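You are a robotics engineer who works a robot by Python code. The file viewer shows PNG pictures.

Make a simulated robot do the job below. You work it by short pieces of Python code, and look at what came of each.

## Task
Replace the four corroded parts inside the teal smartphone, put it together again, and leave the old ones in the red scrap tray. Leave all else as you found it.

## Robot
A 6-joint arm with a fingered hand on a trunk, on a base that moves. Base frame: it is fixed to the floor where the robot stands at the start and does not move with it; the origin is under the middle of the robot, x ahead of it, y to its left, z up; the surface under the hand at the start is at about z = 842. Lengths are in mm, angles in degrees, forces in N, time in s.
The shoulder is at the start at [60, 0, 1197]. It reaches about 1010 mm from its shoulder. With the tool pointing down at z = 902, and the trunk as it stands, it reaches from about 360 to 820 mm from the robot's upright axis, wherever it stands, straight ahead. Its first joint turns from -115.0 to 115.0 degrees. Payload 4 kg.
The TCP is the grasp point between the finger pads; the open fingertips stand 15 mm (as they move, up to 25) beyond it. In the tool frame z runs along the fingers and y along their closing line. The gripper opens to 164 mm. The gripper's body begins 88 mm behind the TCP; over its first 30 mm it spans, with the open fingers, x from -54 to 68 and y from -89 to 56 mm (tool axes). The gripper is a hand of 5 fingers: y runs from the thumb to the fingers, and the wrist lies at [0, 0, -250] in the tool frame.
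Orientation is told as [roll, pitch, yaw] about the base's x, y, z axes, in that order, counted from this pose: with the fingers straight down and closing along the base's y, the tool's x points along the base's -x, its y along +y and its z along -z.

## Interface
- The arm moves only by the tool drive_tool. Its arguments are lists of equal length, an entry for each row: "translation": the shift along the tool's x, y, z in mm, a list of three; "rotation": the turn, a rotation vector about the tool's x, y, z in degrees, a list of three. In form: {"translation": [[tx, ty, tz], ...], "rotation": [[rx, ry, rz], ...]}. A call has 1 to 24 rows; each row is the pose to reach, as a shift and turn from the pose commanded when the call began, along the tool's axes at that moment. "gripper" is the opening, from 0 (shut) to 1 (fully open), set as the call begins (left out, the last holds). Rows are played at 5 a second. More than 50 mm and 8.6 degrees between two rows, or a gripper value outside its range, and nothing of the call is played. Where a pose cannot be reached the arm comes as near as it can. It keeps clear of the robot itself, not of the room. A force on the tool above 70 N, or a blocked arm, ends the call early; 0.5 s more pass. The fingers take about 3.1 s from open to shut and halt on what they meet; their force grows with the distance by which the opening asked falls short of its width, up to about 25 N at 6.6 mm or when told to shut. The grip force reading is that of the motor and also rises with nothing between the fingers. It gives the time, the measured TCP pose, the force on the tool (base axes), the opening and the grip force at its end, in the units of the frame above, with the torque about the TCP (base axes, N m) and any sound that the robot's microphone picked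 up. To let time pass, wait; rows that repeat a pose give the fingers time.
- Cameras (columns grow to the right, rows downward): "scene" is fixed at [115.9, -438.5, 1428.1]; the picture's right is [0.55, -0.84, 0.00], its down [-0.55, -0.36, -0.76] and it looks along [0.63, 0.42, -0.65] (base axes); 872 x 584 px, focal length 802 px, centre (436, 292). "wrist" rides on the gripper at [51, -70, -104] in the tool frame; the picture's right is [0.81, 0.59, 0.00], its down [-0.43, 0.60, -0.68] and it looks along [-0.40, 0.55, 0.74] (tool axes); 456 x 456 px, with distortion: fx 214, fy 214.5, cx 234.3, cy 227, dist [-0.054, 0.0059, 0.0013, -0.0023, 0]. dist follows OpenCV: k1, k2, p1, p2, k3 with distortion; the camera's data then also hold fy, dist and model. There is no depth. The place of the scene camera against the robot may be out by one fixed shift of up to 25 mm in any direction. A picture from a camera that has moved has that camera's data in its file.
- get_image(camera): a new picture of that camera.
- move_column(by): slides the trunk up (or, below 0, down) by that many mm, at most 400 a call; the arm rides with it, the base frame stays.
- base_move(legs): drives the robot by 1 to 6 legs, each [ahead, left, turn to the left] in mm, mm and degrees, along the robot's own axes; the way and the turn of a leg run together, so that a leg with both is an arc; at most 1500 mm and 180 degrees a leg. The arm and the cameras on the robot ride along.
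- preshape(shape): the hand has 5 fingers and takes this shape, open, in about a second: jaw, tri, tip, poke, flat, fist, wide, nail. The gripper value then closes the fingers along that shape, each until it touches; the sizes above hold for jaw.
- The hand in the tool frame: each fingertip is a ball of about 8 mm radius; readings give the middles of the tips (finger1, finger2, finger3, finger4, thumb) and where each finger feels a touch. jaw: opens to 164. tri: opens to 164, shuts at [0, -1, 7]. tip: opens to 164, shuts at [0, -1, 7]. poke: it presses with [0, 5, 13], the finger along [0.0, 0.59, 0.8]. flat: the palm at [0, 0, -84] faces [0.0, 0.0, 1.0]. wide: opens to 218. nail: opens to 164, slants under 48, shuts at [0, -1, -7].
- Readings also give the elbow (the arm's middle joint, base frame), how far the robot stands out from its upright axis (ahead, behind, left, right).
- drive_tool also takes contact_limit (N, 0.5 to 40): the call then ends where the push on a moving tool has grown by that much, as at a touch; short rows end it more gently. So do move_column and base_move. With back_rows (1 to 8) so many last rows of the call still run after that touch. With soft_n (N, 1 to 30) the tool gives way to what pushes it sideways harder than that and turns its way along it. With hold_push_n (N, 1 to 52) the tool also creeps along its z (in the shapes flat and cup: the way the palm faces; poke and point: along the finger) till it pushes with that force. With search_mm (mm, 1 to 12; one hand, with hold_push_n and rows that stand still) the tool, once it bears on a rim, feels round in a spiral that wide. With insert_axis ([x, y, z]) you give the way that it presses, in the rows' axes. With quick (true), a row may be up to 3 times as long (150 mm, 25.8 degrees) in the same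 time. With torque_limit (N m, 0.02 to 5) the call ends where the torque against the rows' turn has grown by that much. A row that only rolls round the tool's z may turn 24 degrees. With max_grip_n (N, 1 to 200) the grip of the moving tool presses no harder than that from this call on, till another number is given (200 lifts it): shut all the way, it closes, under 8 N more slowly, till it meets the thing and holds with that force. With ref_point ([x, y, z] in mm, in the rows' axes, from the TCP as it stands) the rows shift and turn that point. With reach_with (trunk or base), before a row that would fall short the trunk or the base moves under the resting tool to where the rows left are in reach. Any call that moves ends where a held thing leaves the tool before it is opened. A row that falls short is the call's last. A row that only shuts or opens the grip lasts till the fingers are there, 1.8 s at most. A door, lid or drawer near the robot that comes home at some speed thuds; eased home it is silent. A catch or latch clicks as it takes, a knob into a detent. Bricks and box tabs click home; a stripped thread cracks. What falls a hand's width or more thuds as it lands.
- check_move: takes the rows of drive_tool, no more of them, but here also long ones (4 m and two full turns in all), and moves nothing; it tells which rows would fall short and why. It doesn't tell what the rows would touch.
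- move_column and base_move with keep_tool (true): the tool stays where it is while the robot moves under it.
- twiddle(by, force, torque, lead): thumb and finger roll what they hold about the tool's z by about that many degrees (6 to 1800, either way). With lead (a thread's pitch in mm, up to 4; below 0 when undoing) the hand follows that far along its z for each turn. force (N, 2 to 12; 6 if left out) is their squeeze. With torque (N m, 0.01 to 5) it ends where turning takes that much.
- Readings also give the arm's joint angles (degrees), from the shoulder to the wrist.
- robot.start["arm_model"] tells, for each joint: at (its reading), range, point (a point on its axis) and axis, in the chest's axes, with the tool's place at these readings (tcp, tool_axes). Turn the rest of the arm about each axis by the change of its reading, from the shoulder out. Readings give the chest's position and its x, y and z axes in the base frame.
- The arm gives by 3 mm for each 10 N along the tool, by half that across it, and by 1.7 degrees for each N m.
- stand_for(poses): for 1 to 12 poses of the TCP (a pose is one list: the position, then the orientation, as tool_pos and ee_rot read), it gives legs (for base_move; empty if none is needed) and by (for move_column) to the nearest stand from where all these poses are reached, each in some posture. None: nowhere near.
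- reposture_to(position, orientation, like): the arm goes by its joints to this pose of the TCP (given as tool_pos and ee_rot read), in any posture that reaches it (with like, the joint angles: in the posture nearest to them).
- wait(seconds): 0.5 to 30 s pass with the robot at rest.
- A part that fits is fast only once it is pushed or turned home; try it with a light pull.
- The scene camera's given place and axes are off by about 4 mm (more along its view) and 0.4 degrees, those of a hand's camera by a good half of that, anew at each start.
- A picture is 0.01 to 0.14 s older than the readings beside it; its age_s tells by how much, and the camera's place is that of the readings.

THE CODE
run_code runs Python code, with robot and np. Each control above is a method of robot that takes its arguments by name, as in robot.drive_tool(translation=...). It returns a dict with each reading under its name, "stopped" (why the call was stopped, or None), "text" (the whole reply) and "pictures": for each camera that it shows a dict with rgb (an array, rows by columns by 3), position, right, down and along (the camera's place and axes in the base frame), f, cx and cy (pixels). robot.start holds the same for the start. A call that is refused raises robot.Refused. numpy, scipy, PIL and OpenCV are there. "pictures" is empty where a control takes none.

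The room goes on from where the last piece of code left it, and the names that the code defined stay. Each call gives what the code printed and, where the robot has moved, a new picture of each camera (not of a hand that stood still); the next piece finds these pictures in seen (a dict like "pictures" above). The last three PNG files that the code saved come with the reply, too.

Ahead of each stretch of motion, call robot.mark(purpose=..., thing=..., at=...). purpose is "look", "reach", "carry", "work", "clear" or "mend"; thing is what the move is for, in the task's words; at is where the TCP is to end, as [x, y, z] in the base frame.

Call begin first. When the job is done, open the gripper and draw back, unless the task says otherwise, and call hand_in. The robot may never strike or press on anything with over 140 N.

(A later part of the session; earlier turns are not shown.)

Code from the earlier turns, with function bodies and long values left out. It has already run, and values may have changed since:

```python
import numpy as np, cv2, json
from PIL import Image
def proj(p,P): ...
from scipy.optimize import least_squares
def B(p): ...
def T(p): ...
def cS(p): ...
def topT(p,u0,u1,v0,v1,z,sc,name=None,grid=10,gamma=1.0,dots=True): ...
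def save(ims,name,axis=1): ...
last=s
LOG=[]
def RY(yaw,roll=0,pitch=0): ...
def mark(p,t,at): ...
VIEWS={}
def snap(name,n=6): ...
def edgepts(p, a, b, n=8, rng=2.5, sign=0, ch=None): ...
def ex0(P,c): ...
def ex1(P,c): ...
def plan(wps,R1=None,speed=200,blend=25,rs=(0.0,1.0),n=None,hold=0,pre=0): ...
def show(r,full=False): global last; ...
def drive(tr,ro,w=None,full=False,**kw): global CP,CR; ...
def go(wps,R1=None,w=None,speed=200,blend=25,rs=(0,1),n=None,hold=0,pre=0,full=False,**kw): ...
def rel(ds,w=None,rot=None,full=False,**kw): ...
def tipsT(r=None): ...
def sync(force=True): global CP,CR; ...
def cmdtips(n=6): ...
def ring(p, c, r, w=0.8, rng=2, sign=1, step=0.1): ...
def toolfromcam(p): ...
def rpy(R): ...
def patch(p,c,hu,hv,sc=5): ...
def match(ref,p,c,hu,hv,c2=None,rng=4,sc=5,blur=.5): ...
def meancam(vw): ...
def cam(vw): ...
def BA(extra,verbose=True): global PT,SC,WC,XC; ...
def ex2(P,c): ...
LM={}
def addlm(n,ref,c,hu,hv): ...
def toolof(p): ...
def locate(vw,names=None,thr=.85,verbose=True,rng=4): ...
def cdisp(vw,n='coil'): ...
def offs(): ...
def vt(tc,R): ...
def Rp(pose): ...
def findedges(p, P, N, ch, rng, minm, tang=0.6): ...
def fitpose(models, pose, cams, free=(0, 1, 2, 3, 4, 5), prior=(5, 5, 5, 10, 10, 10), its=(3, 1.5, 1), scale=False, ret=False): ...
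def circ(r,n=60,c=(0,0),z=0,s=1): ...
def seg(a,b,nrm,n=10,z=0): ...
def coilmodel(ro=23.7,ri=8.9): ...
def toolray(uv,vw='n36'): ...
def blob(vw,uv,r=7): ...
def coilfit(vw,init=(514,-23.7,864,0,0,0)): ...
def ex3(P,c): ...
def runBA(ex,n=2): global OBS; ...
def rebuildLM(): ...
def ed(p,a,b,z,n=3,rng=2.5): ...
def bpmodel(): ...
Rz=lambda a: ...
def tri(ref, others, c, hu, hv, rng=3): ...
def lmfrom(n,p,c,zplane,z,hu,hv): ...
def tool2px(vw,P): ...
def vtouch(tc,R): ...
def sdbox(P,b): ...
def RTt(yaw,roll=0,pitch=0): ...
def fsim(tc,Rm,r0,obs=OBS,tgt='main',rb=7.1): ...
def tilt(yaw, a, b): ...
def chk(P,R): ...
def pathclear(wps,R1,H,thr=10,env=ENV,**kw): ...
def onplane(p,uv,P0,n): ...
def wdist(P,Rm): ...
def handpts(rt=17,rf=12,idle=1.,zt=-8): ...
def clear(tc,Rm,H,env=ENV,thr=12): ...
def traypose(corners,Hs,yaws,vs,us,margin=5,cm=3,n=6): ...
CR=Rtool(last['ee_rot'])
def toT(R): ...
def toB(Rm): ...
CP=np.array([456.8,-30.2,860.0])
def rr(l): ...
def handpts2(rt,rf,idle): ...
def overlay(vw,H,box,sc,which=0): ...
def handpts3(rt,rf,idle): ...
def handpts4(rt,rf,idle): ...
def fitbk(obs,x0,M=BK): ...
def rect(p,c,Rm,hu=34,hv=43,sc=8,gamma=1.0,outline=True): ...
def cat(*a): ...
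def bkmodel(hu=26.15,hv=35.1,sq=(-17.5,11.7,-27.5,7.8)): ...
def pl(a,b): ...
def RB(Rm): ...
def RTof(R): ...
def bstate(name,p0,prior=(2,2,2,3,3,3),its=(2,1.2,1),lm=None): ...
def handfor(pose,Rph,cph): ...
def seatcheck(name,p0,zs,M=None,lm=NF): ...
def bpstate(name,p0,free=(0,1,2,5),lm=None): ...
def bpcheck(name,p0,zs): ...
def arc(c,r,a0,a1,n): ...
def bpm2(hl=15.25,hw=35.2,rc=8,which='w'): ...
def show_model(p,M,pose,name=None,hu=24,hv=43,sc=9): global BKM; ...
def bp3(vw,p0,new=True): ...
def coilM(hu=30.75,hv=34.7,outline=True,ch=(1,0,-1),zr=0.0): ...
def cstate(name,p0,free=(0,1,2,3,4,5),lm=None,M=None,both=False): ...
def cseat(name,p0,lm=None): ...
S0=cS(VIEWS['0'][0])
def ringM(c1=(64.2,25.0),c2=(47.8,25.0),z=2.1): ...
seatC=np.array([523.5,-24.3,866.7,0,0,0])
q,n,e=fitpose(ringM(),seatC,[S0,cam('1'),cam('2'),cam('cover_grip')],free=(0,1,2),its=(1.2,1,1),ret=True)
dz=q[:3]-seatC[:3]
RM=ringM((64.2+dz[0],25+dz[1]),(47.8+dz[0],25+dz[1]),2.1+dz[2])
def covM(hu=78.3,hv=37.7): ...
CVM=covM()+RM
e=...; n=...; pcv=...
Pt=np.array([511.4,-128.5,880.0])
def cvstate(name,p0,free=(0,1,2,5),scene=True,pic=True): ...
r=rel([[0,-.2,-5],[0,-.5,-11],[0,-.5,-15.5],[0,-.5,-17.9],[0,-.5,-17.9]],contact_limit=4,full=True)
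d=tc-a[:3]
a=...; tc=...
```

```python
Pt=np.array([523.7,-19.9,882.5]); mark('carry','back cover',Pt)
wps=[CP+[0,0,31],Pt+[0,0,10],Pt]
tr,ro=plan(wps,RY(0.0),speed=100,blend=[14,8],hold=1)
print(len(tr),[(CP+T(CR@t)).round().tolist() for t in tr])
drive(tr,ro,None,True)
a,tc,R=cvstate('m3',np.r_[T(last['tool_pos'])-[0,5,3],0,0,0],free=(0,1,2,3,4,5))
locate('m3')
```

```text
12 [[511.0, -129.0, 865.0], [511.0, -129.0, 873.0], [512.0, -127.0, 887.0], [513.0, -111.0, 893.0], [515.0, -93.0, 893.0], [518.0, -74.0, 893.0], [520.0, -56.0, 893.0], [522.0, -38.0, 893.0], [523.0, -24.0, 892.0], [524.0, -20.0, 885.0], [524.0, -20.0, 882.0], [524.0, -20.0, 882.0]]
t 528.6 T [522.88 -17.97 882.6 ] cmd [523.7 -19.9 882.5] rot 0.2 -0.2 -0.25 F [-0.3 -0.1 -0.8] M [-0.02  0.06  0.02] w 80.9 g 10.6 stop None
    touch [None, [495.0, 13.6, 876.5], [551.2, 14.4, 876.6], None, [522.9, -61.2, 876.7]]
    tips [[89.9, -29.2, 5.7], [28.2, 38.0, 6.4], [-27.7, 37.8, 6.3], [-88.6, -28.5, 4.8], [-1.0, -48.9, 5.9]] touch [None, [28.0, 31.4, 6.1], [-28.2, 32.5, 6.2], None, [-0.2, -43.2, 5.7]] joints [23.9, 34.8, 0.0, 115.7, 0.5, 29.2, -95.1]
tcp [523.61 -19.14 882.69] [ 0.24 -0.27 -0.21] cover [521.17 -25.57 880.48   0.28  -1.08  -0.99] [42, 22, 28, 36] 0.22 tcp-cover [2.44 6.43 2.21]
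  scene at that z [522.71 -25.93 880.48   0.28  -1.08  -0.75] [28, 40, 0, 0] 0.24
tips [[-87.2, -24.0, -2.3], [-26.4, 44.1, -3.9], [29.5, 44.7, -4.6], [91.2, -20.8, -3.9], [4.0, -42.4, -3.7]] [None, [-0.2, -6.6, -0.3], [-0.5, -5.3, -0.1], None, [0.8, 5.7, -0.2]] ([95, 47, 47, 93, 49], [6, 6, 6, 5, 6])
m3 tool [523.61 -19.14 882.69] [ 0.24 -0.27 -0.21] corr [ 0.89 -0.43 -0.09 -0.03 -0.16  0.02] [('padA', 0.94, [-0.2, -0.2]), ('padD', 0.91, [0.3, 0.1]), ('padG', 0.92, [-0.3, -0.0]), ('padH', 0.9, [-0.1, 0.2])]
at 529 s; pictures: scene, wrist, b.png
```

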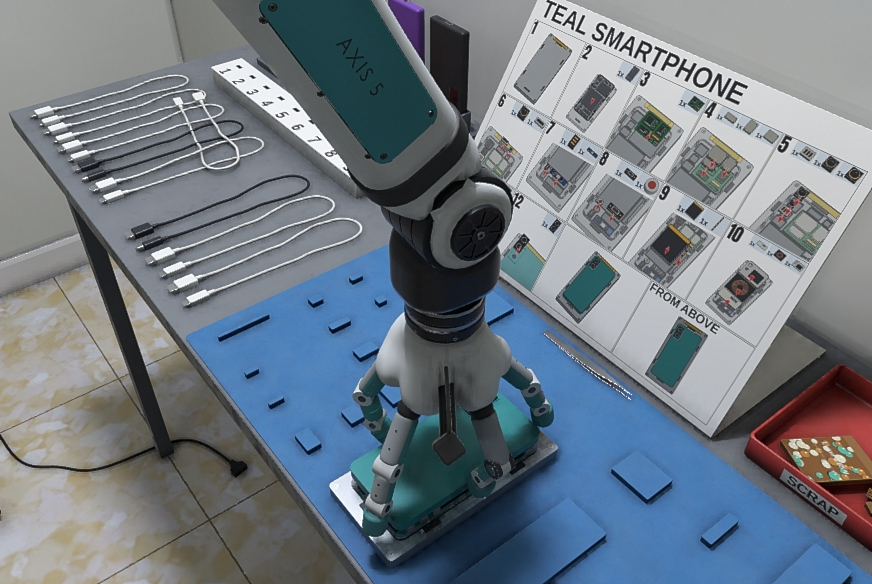

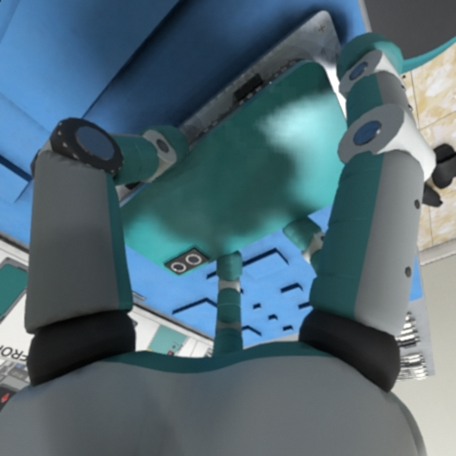

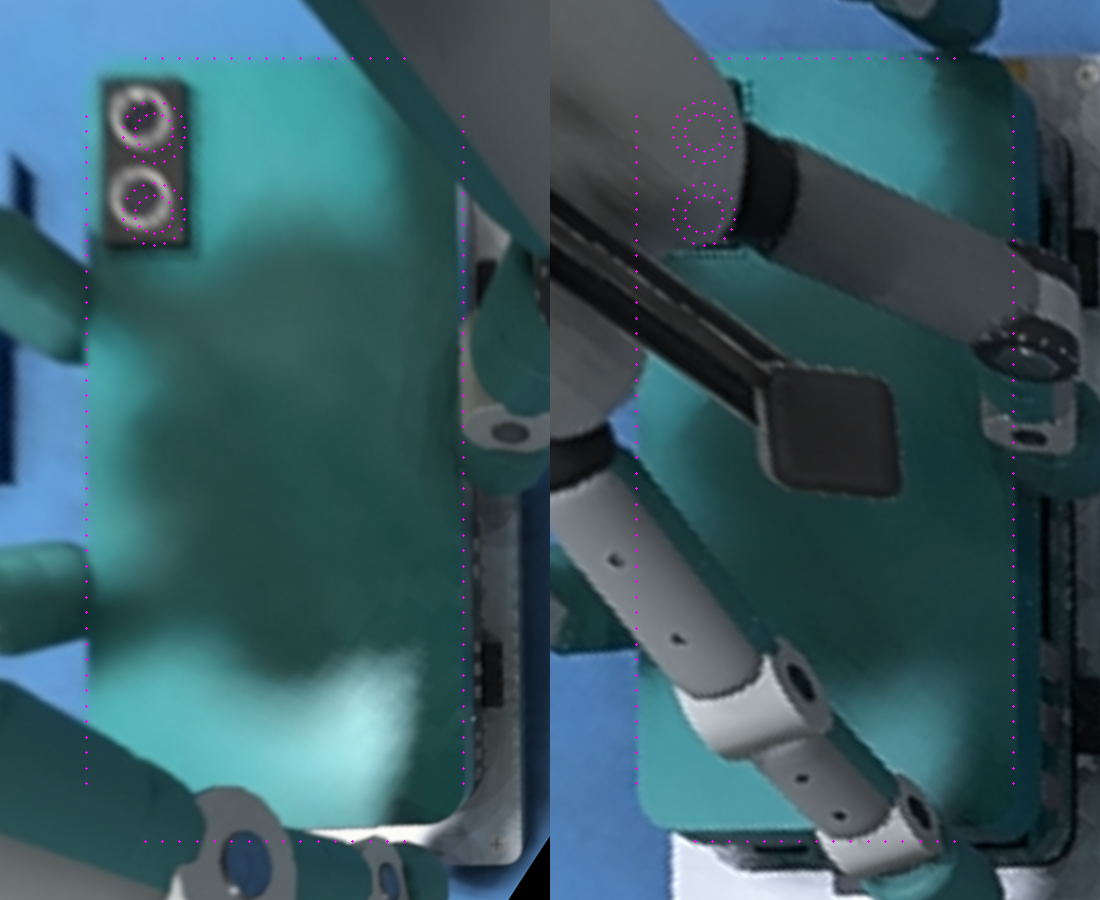

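```python
hu,hv=78.3,37.7; TE=(-1,2,-1)
MW=[(*cat(seg((hu,-2),(hu,28),(1,0),8),seg((-62,hv),(-40,hv),(0,1),8),seg((-15,hv),(12,hv),(0,1),8),seg((45,hv),(66,hv),(0,1),6),seg((-hu,-28),(-hu,-10),(-1,0),10)),TE,8)]+RM
MS=[(*cat(seg((hu,-18),(hu,8),(1,0),10),seg((-68,hv),(-48,hv),(0,1),10),seg((-3,hv),(7,hv),(0,1),4)),TE,8),(*cat(seg((-hu,0),(-hu,28),(-1,0),12),seg((46,-hv),(68,-hv),(0,-1),8),seg((-62,-hv),(-20,-hv),(0,-1),14)),(0,1,0),5)]
def fit2(pairs,pose,free=(0,1,2,3,4,5),prior=(4,4,3,2,2,3),its=(3.5,2,1.2,1)):
    pose=np.array(pose,float); p0=pose.copy(); free=list(free)
    for rng in its:
        D=[]
        for p,models in pairs:
            for M,N,ch,mm in models:
                R=Rp(pose); P=M@R.T+pose[:3]; Nn=N@R.T; uv,ok,m=findedges(p,P,Nn,ch,min(rng,1.2) if M[0,2]>1 else rng,mm)
                t=proj(p,B(P+np.cross(Nn,[0,0,1.])*.3))-proj(p,B(P)); n=np.stack([-t[:,1],t[:,0]],1); n/=np.linalg.norm(n,axis=1)[:,None]
                D.append((p,M[ok],uv[ok],n[ok]))
        def res(x):
            q=pose.copy(); q[free]=x; R=Rp(q)
            return np.r_[np.concatenate([((proj(p,B(M@R.T+q[:3]))-uv)*n).sum(1)/.25 for p,M,uv,n in D]),((q-p0)/prior)[free]]
        o=least_squares(res,pose[free],loss='cauchy',f_scale=2.5); pose[free]=o.x
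    return pose,[len(d[1]) for d in D],round(float(np.median(np.abs(o.fun))*.25),2)
def cv2fit(vw,p0,pic=False):
    tc,R=locate(vw,verbose=False); s_=cS(VIEWS[vw][0])
    a,n,e=fit2([(cam(vw),MW),(s_,MS)],p0)
    w_=fit2([(cam(vw),MW)],a,free=(0,1,5))[0]; b=fit2([(s_,MS)],a,free=(0,1,5))[0]
    print(vw,'tcp',tc.round(2),rpy(R),'joint',a.round(2),n,e,'| W',w_[[0,1,5]].round(2),'S',b[[0,1,5]].round(2),'tcp-cov',(tc-a[:3]).round(2))
    if pic: save([show_model(cam(vw),MW,a,hu=90,hv=55,sc=5),show_model(s_,MS,a,hu=90,hv=55,sc=5)],'b.png')
    return a,tc,R
cv2fit('cover_grip',seatC); cv2fit('cover_up',seatC+[-1,0,14,0,0,0])
a,tc,R=cv2fit('m3',[523.3,-24.6,879.7,0,0,-.3],True)
```

```text
cover_grip tcp [525.03 -18.92 870.14] [ 0.14  0.08 -0.07] joint [523.44 -23.96 866.16   1.03  -0.25  -0.27] [40, 28, 36, 23, 33] 0.12 | W [523.47 -23.92  -0.32] S [523.36 -23.97  -0.23] tcp-cov [1.58 5.03 3.97]
cover_up tcp [524.11 -18.96 883.37] [ 0.05  0.02 -0.16] joint [522.96 -24.03 878.58   1.18  -0.51  -0.34] [38, 28, 36, 24, 33] 0.18 | W [522.94 -23.9   -0.45] S [523.02 -24.09  -0.36] tcp-cov [1.15 5.07 4.79]
m3 tcp [523.61 -19.14 882.69] [ 0.24 -0.27 -0.21] joint [523.8  -24.71 878.9    1.1   -0.14   0.05] [39, 28, 36, 24, 30] 0.18 | W [523.75 -24.68   0.07] S [523.91 -24.85  -0.1 ] tcp-cov [-0.19  5.57  3.79]
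at 529 s; pictures: b.png
```

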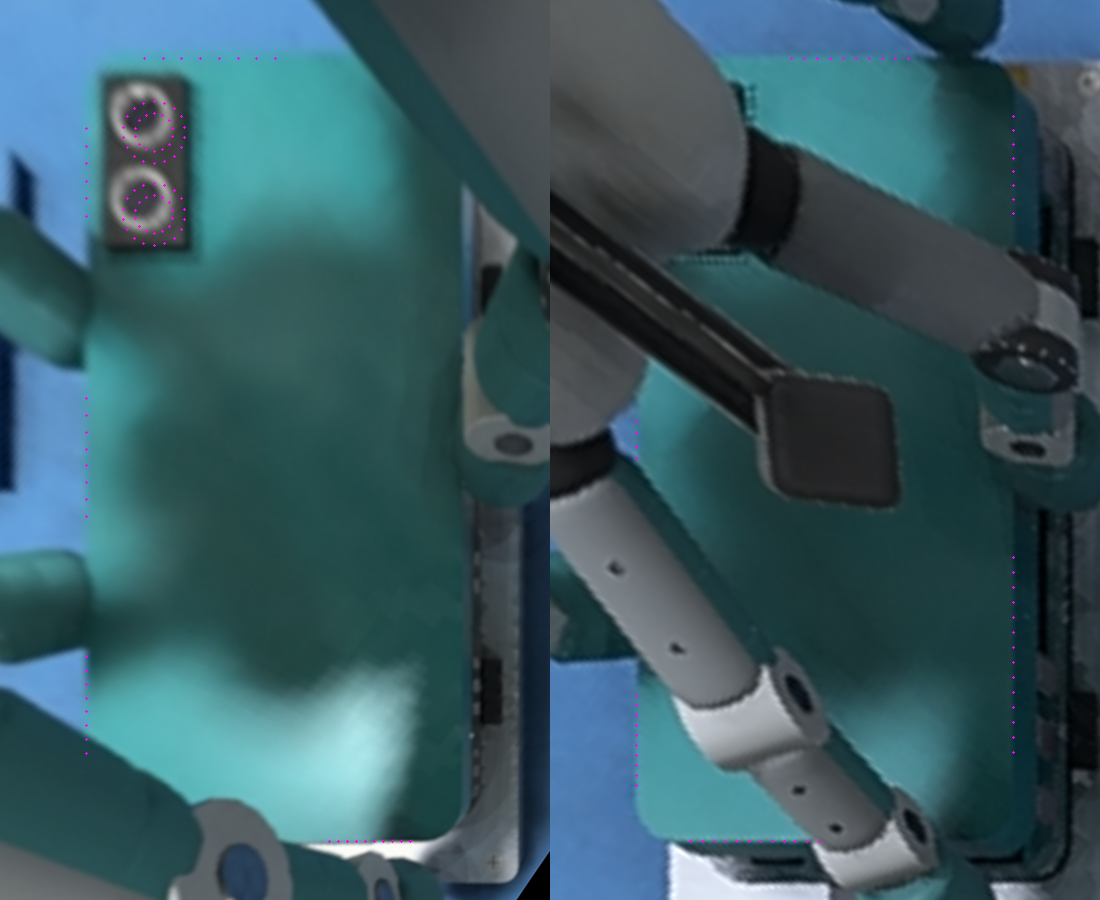

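```python
CREF=np.array([523.44,-23.96,866.16,1.03,-.25,-.27])
mark('carry','back cover',CP+[-.35,.75,-3])
rel([[-.2,.5,-1.2],[-.35,.75,-2.6],[-.35,.75,-3],[-.35,.75,-3]],rot=[[0,0,-.15]]+[[0,0,-.3]]*3,full=True)
snap('m4',5); a,tc,R=cv2fit('m4',a+[-.35,.75,-3,0,0,-.3],True); print((a-CREF).round(2))
```

```text
t 529.5 T [523.85 -20.5  879.2 ] cmd [523.35 -19.15 879.5 ] rot 0.2 -0.2 -0.25 F [ 0.2 -0.5  1. ] M [ 0.02 -0.    0.  ] w 80.9 g 11.4 stop None
    touch [None, [495.9, 11.6, 873.8], [552.4, 13.1, 873.7], None, [523.8, -63.2, 873.0]]
    tips [[89.9, -29.2, 5.7], [28.2, 38.0, 6.4], [-27.7, 37.8, 6.3], [-88.6, -28.5, 4.8], [-1.0, -48.9, 5.9]] touch [None, [28.1, 32.0, 5.4], [-28.4, 33.7, 5.7], None, [-0.1, -42.7, 6.1]] joints [23.9, 35.1, 0.0, 115.8, 0.6, 28.8, -95.2]
m4 tcp [522.72 -19.74 880.59] [ 0.26 -0.18 -0.12] joint [522.88 -24.76 876.36   0.93  -0.43  -0.23] [39, 28, 36, 24, 32] 0.12 | W [522.86 -24.78  -0.26] S [522.9  -24.72  -0.17] tcp-cov [-0.16  5.03  4.24]
[-0.56 -0.8  10.2  -0.1  -0.18  0.04]
at 530 s; pictures: scene, wrist, b.png
```

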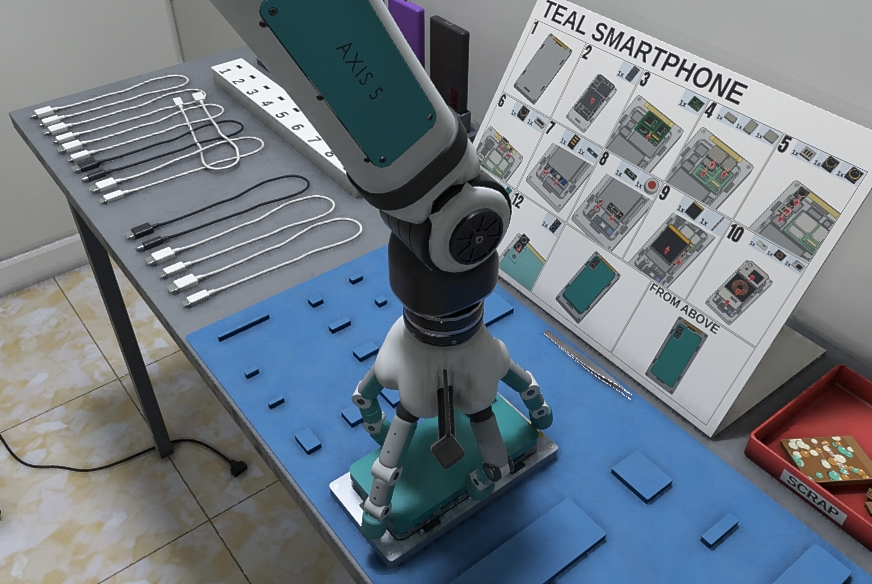

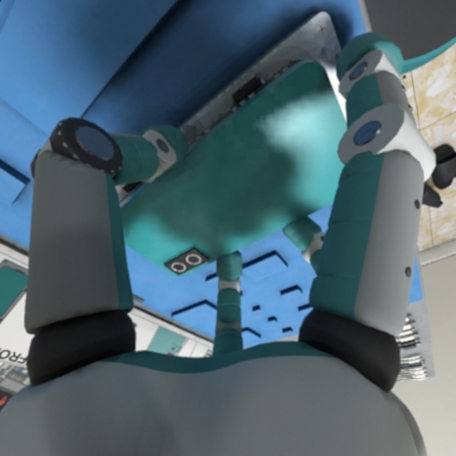

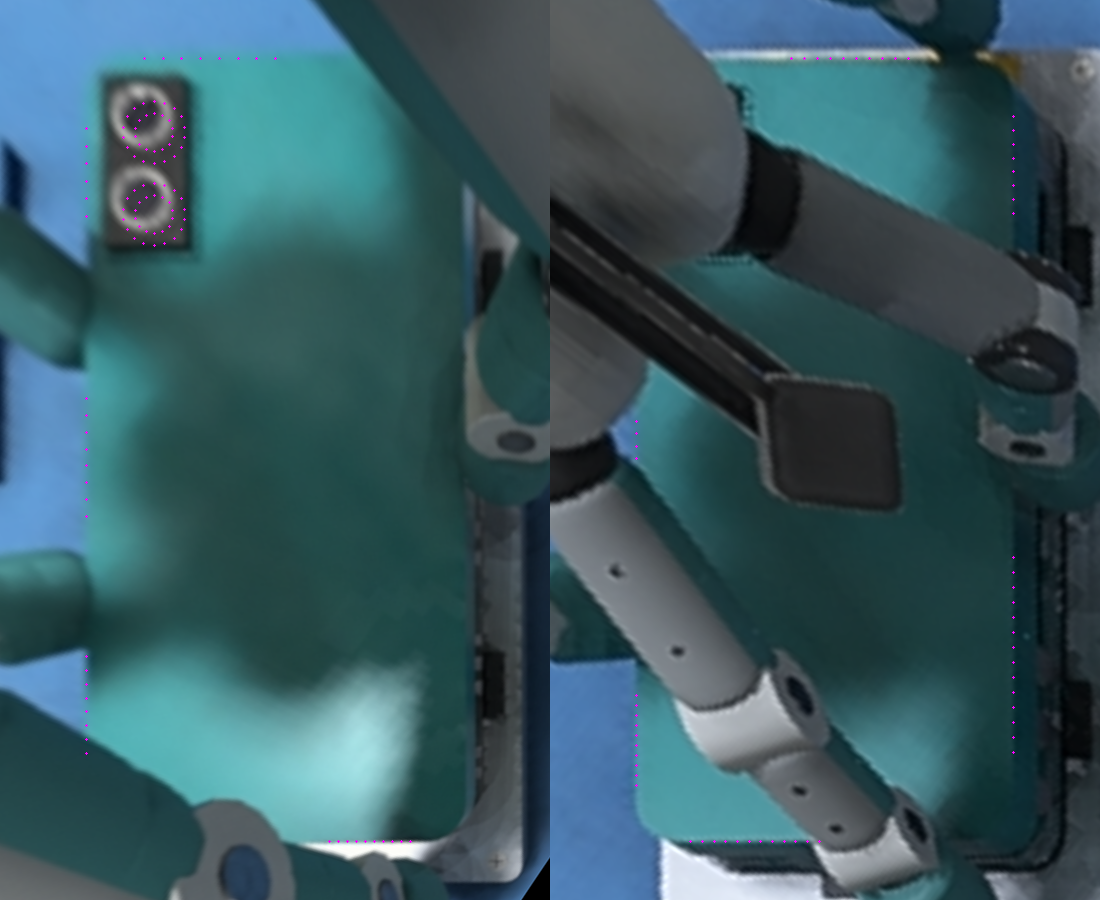

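```python
mark('carry','back cover',CP+[.45,.9,-4.5])
rel([[.4,.9,-.6],[.45,.9,-1.6],[.45,.9,-2.8],[.45,.9,-4],[.45,.9,-4.5],[.45,.9,-4.5]],contact_limit=4,full=True)
snap('m5',5); a,tc,R=cv2fit('m5',a+[.45,.8,T(last['tool_pos'])[2]-T(LOG[-2]['tool_pos'])[2],0,0,0],True); print((a-CREF).round(2))
```

```text
t 531.1 T [523.1  -18.32 873.6 ] cmd [523.8  -18.25 875.  ] rot 0.2 -0.2 -0.25 F [-0.  -0.9  0. ] M [0.   0.   0.04] w 81.0 g 10.7 stop None
    touch [None, [494.8, 13.9, 867.4], [552.5, 13.1, 868.3], None, [522.5, -62.5, 867.8]]
    tips [[89.9, -29.2, 5.7], [28.2, 38.0, 6.4], [-28.5, 38.8, 5.9], [-88.6, -28.5, 4.8], [-1.0, -48.9, 5.9]] touch [None, [28.5, 32.1, 6.2], [-29.2, 31.5, 5.5], None, [0.4, -44.2, 5.6]] joints [23.7, 35.9, 0.0, 115.6, 0.5, 28.3, -95.0]
m5 tcp [523.52 -17.66 874.61] [ 0.3  -0.19 -0.19] joint [523.6  -23.61 870.46   1.57  -0.23  -0.14] [39, 28, 36, 19, 32] 0.14 | W [523.63 -23.56  -0.15] S [523.56 -23.67  -0.17] tcp-cov [-0.08  5.95  4.15]
[0.16 0.35 4.3  0.54 0.02 0.13]
at 531 s; pictures: scene, wrist, b.png
```

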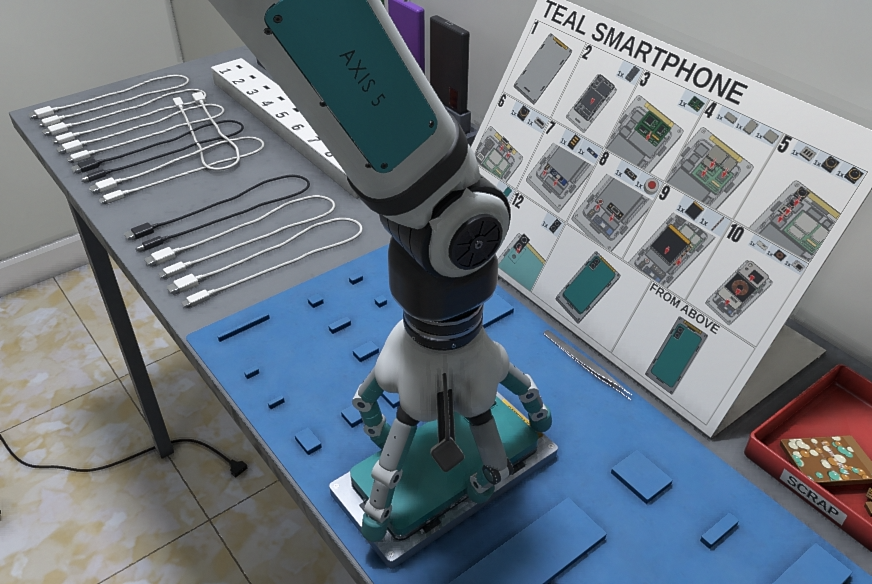

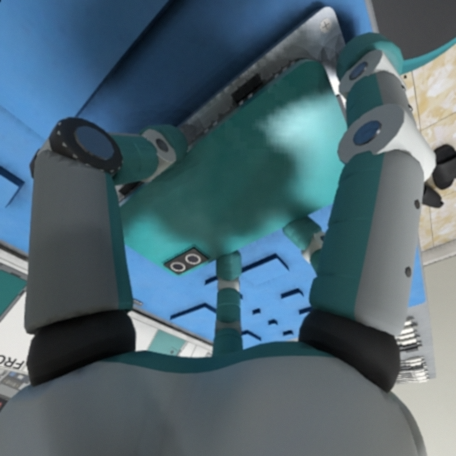

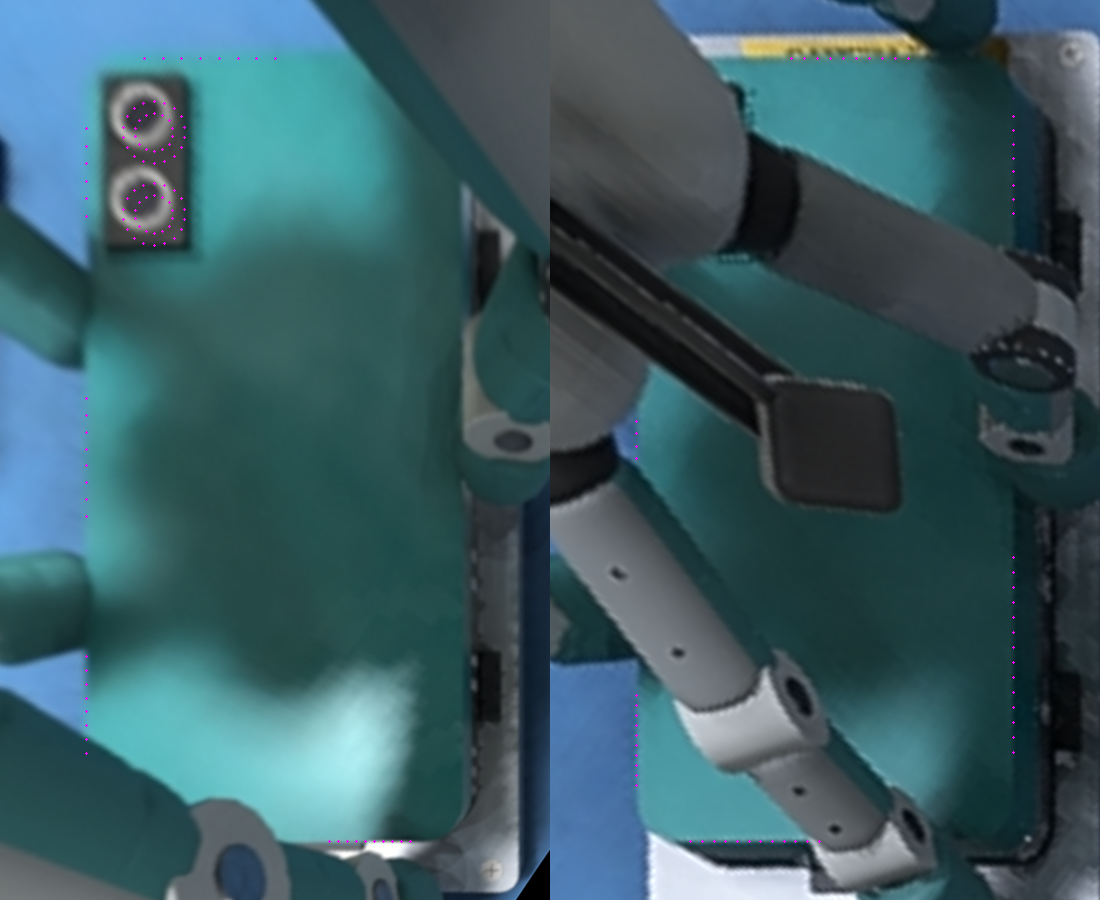

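```python
mark('work','back cover',CP+[-.1,-.3,-5.3])
rel([[-.1,-.3,-1.3],[-.1,-.3,-2.5],[-.1,-.3,-3.5],[-.1,-.3,-4.4],[-.1,-.3,-5.3],[-.1,-.3,-5.3]],contact_limit=7,full=True)
snap('m6',5); a,tc,R=cv2fit('m6',a+[-.1,-.3,T(last['tool_pos'])[2]-T(LOG[-2]['tool_pos'])[2],0,0,0],True); print((a-CREF).round(2),offs())
```

```text
t 532.6 T [522.27 -17.44 870.8 ] cmd [523.7  -18.55 869.7 ] rot 0.2 -0.2 -0.25 F [-0.8 -0.6  3. ] M [-0.01 -0.01  0.  ] w 81.0 g 10.9 stop None
    touch [None, [494.5, 14.7, 864.6], [551.3, 14.5, 865.5], None, [521.5, -61.7, 863.9]]
    tips [[89.9, -29.2, 5.7], [28.2, 38.0, 6.4], [-28.5, 38.8, 5.9], [-88.6, -28.5, 4.8], [-1.0, -48.9, 5.9]] touch [None, [27.9, 32.0, 6.2], [-28.9, 32.0, 5.5], None, [0.6, -44.3, 6.7]] joints [23.7, 36.4, 0.0, 115.4, 0.4, 27.9, -94.9]
m6 tcp [521.54 -19.32 872.45] [ 0.16 -0.19 -0.31] joint [522.32 -25.52 869.83  -0.09   0.9    0.32] [39, 28, 36, 23, 33] 0.21 | W [522.24 -25.66   0.44] S [522.55 -25.43   0.31] tcp-cov [-0.78  6.2   2.62]
[-1.12 -1.56  3.67 -1.12  1.15  0.59] [None, [-0.3, -6.0, -0.2], [-0.4, -6.8, -0.4], None, [1.6, 4.6, 0.8]]
at 533 s; pictures: scene, wrist, b.png
```

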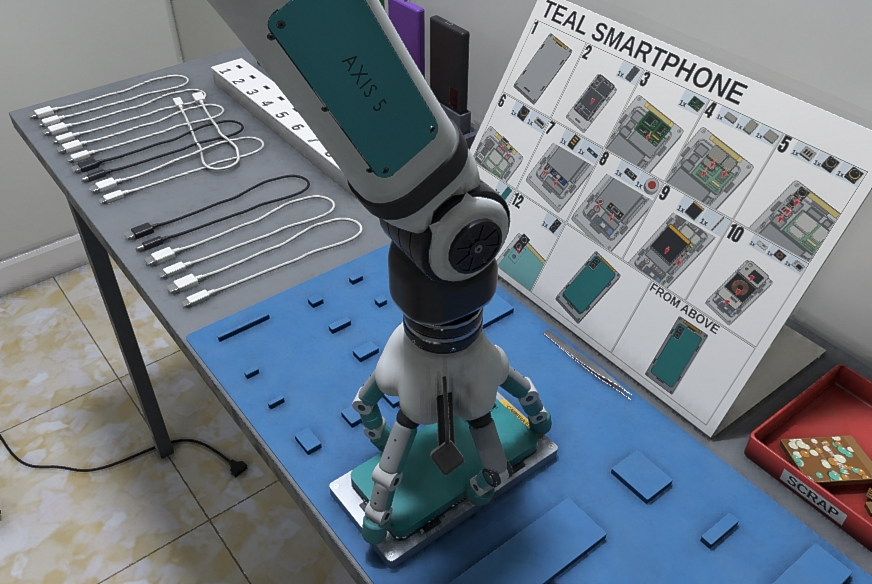

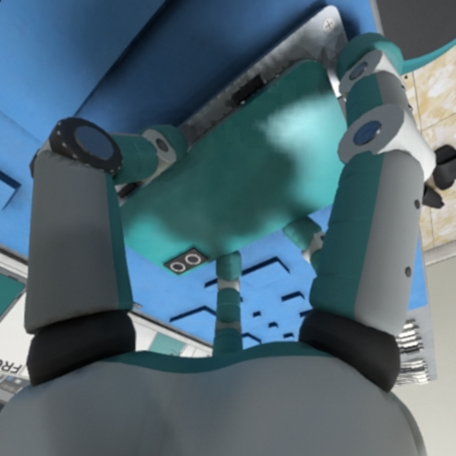

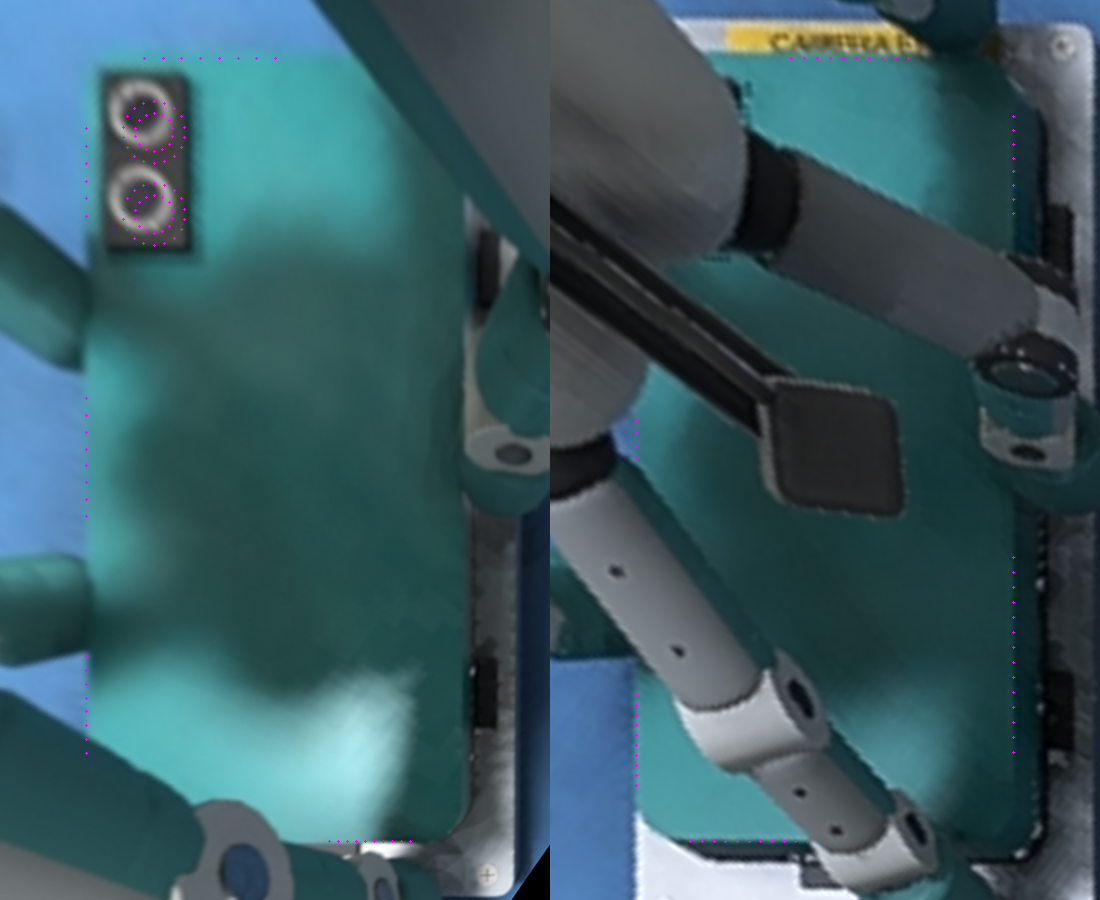

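```python
for vw in ['cover_grip','m4','m5','m6']: locate(vw)
print([ (k,LM[k][1].round().tolist()) for k in LM])
for z in (866.2,866.8,867.4,868,868.6):
    q=CREF.copy(); q[2]=z
    b,n,e=fit2([(cS(VIEWS['m6'][0]),MS)],q,free=(0,1,5)); print(z,(b-CREF)[[0,1,5]].round(2),n,e)
```

```text
cover_grip tool [525.03 -18.92 870.14] [ 0.14  0.08 -0.07] corr [-0.09  0.16  0.08 -0.06  0.05 -0.07] [('padA', 0.94, [-0.2, -0.3]), ('padD', 0.89, [0.4, 0.2]), ('padG', 0.88, [0.3, -0.0]), ('padH', 0.89, [-0.2, 0.2])]
m4 tool [522.72 -19.74 880.59] [ 0.26 -0.18 -0.12] corr [ 0.12  0.45  0.27 -0.06  0.   -0.01] [('padA', 0.94, [0.0, -0.1]), ('padD', 0.91, [0.6, 0.2]), ('padG', 0.92, [-0.3, -0.1]), ('padH', 0.89, [-0.0, 0.2])]
m5 tool [523.52 -17.66 874.61] [ 0.3  -0.19 -0.19] corr [ 0.09  0.09  0.14 -0.05  0.   -0.04] [('padA', 0.95, [-0.1, -0.2]), ('padD', 0.91, [0.3, 0.3]), ('padG', 0.91, [-0.1, -0.2]), ('padH', 0.9, [0.1, 0.3])]
m6 tool [521.54 -19.32 872.45] [ 0.16 -0.19 -0.31] corr [-1.96 -0.96  1.84  0.08 -0.18  0.07] [('padA', 0.94, [-1.3, 0.2]), ('padD', 0.89, [0.4, 0.2]), ('padG', 0.92, [-0.6, -0.2]), ('padH', 0.88, [-0.5, -0.0]), ('sBL', 0.87, [1.4, -0.2])]
[('clampN', [444.0, -24.0, 858.0]), ('spk', [662.0, -13.0, 847.0]), ('padA', [534.0, 71.0, 848.0]), ('padB', [576.0, 71.0, 848.0]), ('padD', [656.0, 102.0, 848.0]), ('padE', [610.0, 68.0, 848.0]), ('wsq2', [442.0, 75.0, 854.0]), ('padG', [603.0, 250.0, 848.0]), ('padH', [604.0, 199.0, 848.0]), ('padI', [499.0, 254.0, 848.0]), ('sBR', [435.0, -65.0, 855.0]), ('sBL', [435.0, 17.0, 855.0]), ('brkA', [586.0, 65.0, 850.0]), ('brkB', [553.0, 65.0, 850.0]), ('brkC', [587.0, 93.0, 850.0]), ('padS', [609.0, 66.0, 848.0]), ('scrFL', [612.0, 17.0, 855.0]), ('clampL', [568.0, 17.0, 857.0]), ('labL', [612.0, -1.0, 855.0]), ('scrFR', [612.0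, -64.0, 855.0]), ('vib', [469.0, -4.0, 861.0]), ('conn', [455.0, -2.0, 860.0]), ('clampN2', [443.0, -22.0, 857.0]), ('clampL2', [477.0, 17.0, 857.0]), ('scrNL', [435.0, 17.0, 855.0]), ('flex1', [521.0, -54.0, 860.0]), ('flex2', [498.0, -54.0, 860.0]), ('sh2', [555.0, -18.0, 861.0]), ('clampL3', [565.0, 17.0, 857.0]), ('vibB', [469.0, -4.0, 861.0]), ('connB', [456.0, -2.0, 860.0]), ('scrNLB', [435.0, 18.0, 855.0]), ('postL1', [458.0, 11.0, 864.0]), ('postL2', [471.0, 11.0, 864.0]), ('clampNB', [442.0, -16.0, 857.0]), ('seatB', [481.0, 6.0, 857.0]), ('bpA', [458.0, 136.0, 850.0]), ('bpB', [433.0, 137.0, 850.0]), ('bpG', [453.0, 152.0, 850.0]), ('jigNL', [434.0, 18.0, 855.0]), ('conn3', [455.0, -2.0, 860.0]), ('vib3', [469.0, -4.0, 861.0]), ('brkH', [535.0, 90.0, 850.0]), ('spkR', [470.0, -44.0, 861.0]), ('spkL', [470.0, -28.0, 861.0]), ('vibY', [469.0, -4.0, 861.0]), ('usbY', [454.0, -29.0, 860.0]), ('shY', [575.0, -22.0, 861.0]), ('camY', [586.0, 0.0, 858.0]), ('liion', [516.0, -9.0, 863.0]), ('v385', [516.0, -31.0, 863.0]), ('vibS', [469.0, -4.0, 861.0]), ('batNR', [481.0, -46.0, 863.0]), ('batY', [541.0, 2.0, 863.0]), ('spkS', [470.0, -28.0, 861.0]), ('earS', [594.0, -25.0, 861.0])]
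866.2 [0.63 0.82 0.  ] [23, 33] 0.1
866.8 [0.39 0.48 0.01] [23, 33] 0.09
867.4 [0.13 0.14 0.02] [23, 33] 0.01
868 [-0.11 -0.21  0.03] [23, 33] 0.01
868.6 [-0.37 -0.56  0.03] [22, 33] 0.1
at 533 s; pictures: none, as the robot has not moved
```

```python
mark('work','back cover',CP+[0,0,-2.6])
rel([[0,0,-.8],[0,0,-1.5],[0,0,-2.1],[0,0,-2.6],[0,0,-2.6]],contact_limit=9,full=True)
NP=['padA','padD','padG','padH','padE','padB','scrNL','scrFR']
def cv3(vw,p0,pic=True):
    snap(vw,5); tc,R=locate(vw,NP,verbose=False); s_=cS(VIEWS[vw][0])
    a,n,e=fit2([(cam(vw),MW),(s_,MS)],p0,its=(2,1.2,1))
    print(vw,'tcp',tc.round(2),rpy(R),'joint-ref',(a-CREF).round(2),n,e,offs())
    for z in (866.2,866.8,867.4):
        q=CREF.copy(); q[2]=z
        b,n,e=fit2([(s_,MS)],q,free=(0,1,5),its=(2,1.2,1)); print('  ',z,(b-CREF)[[0,1,5]].round(2),n,e)
    if pic: save([show_model(cam(vw),MW,a,hu=90,hv=55,sc=5),show_model(s_,MS,a,hu=90,hv=55,sc=5)],'b.png')
    return a
a=cv3('m7',CREF+[0,0,.6,0,0,0])
```

```text
t 533.8 T [523.28 -16.99 869.3 ] cmd [523.7  -18.55 867.1 ] rot 0.2 -0.2 -0.25 F [ 0.8 -1.6  7.9] M [ 0.05 -0.   -0.03] w 81.2 g 10.6 stop None
    {'heard': 'snap'}
    touch [None, [495.7, 16.2, 860.2], [552.0, 15.8, 862.0], None, [523.5, -62.2, 863.2]]
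    tips [[89.9, -29.2, 5.7], [27.9, 37.2, 6.5], [-29.3, 37.4, 6.0], [-88.6, -28.5, 4.8], [0.1, -50.1, 6.0]] touch [None, [27.8, 33.0, 9.1], [-28.6, 32.9, 7.5], None, [-0.4, -45.2, 5.9]] joints [23.7, 36.6, 0.0, 115.4, 0.6, 27.8, -95.0]
m7 tcp [523.49 -17.46 869.69] [ 0.35 -0.25 -0.19] joint-ref [ 0.16  0.19 -0.24  0.1   0.06  0.11] [39, 28, 36, 23, 33] 0.13 [None, [-0.1, -4.2, 2.6], [0.7, -4.5, 1.5], None, [-0.5, 4.9, -0.1]]
   866.2 [-0.04 -0.04  0.02] [24, 33] 0.1
   866.8 [-0.29 -0.38  0.03] [23, 33] 0.1
   867.4 [-0.51 -0.71  0.03] [23, 33] 0.11
at 534 s; pictures: scene, wrist, b.png
```

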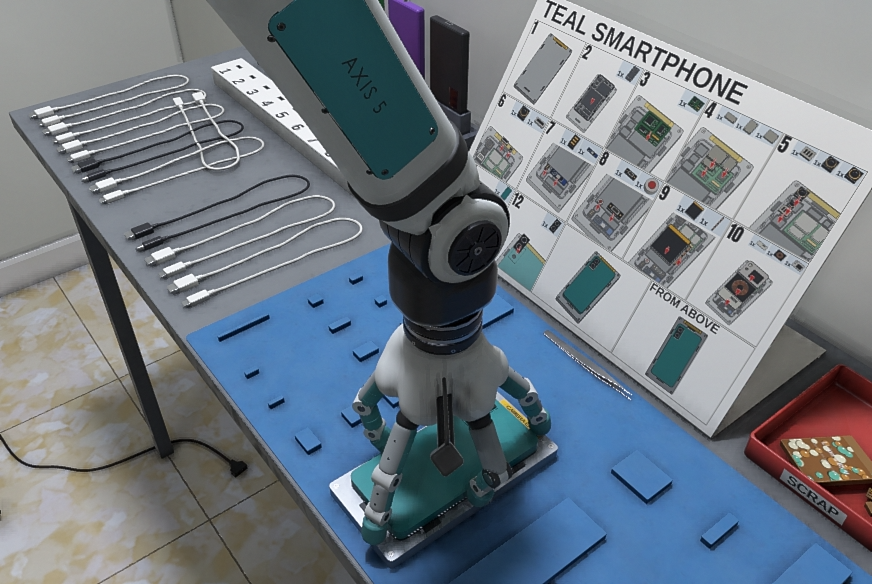

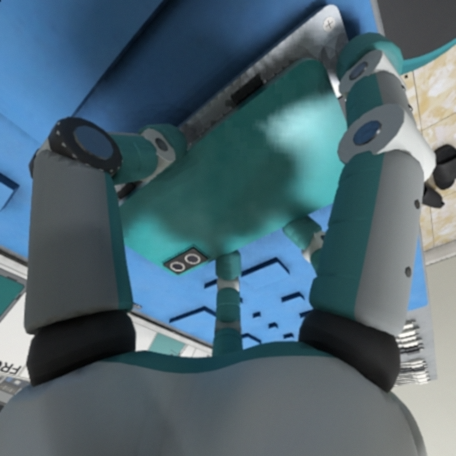

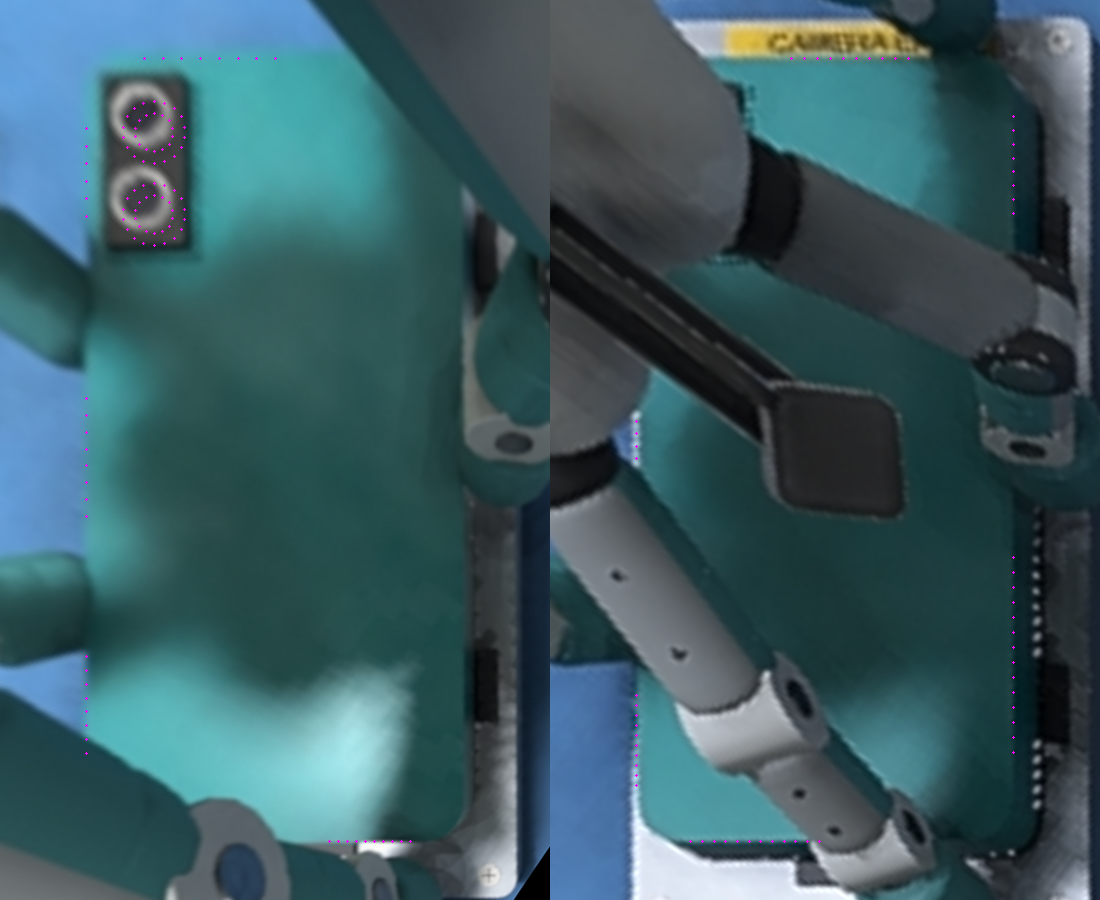

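```python
Pt=np.array([505.,20.,1035.]); mark('clear','back cover',Pt)
rel([[0,0,2.2],[0,0,2.8],[0,0,6],[0,0,16],[0,0,30]],w=100)
go([CP+[0,3,50],Pt],RY(0),w=164,speed=200,hold=1)
S,W=snap('end',8)
a,n,e=fitpose(CVM,seatC,[S],free=(0,1,5),its=(1.5,1,1),ret=True); print('now',a.round(2),n,round(e,2),' start: 523.31 -24.46 -0.14')
save([topT(S,425,625,-85,30,866.7,5,gamma=.8),topT(S0,425,625,-85,30,866.7,5,gamma=.8)],'a.png')
d=np.abs(cv2.GaussianBlur(S['rgb'].astype(float),(0,0),1)-cv2.GaussianBlur(S0['rgb'].astype(float),(0,0),1)).max(-1)
save([S0['rgb'],np.repeat(np.clip(d*3,0,255)[...,None],3,-1).astype(np.uint8)],'b.png',axis=0)
```

```text
t 535.3 T [523.39 -18.85 896.4 ] cmd [523.7  -18.55 897.1 ] rot 0.2 -0.2 -0.25 F [0.4 0.9 0.4] M [-0.    0.01  0.02] w 99.7 g 0.0 stop None
t 537.0 T [ 505.33   20.51 1034.1 ] cmd [ 505.   20. 1035.] rot 0.2 -0.2 -0.25 F [-0.8  0.2  0.4] M [-0.03 -0.01  0.  ] w 163.8 g 0.0 stop None
now [523.29 -24.46 866.7    0.     0.    -0.11] [55, 60, 28, 36] 0.22  start: 523.31 -24.46 -0.14
at 537 s; pictures: scene, wrist, a.png, b.png
```

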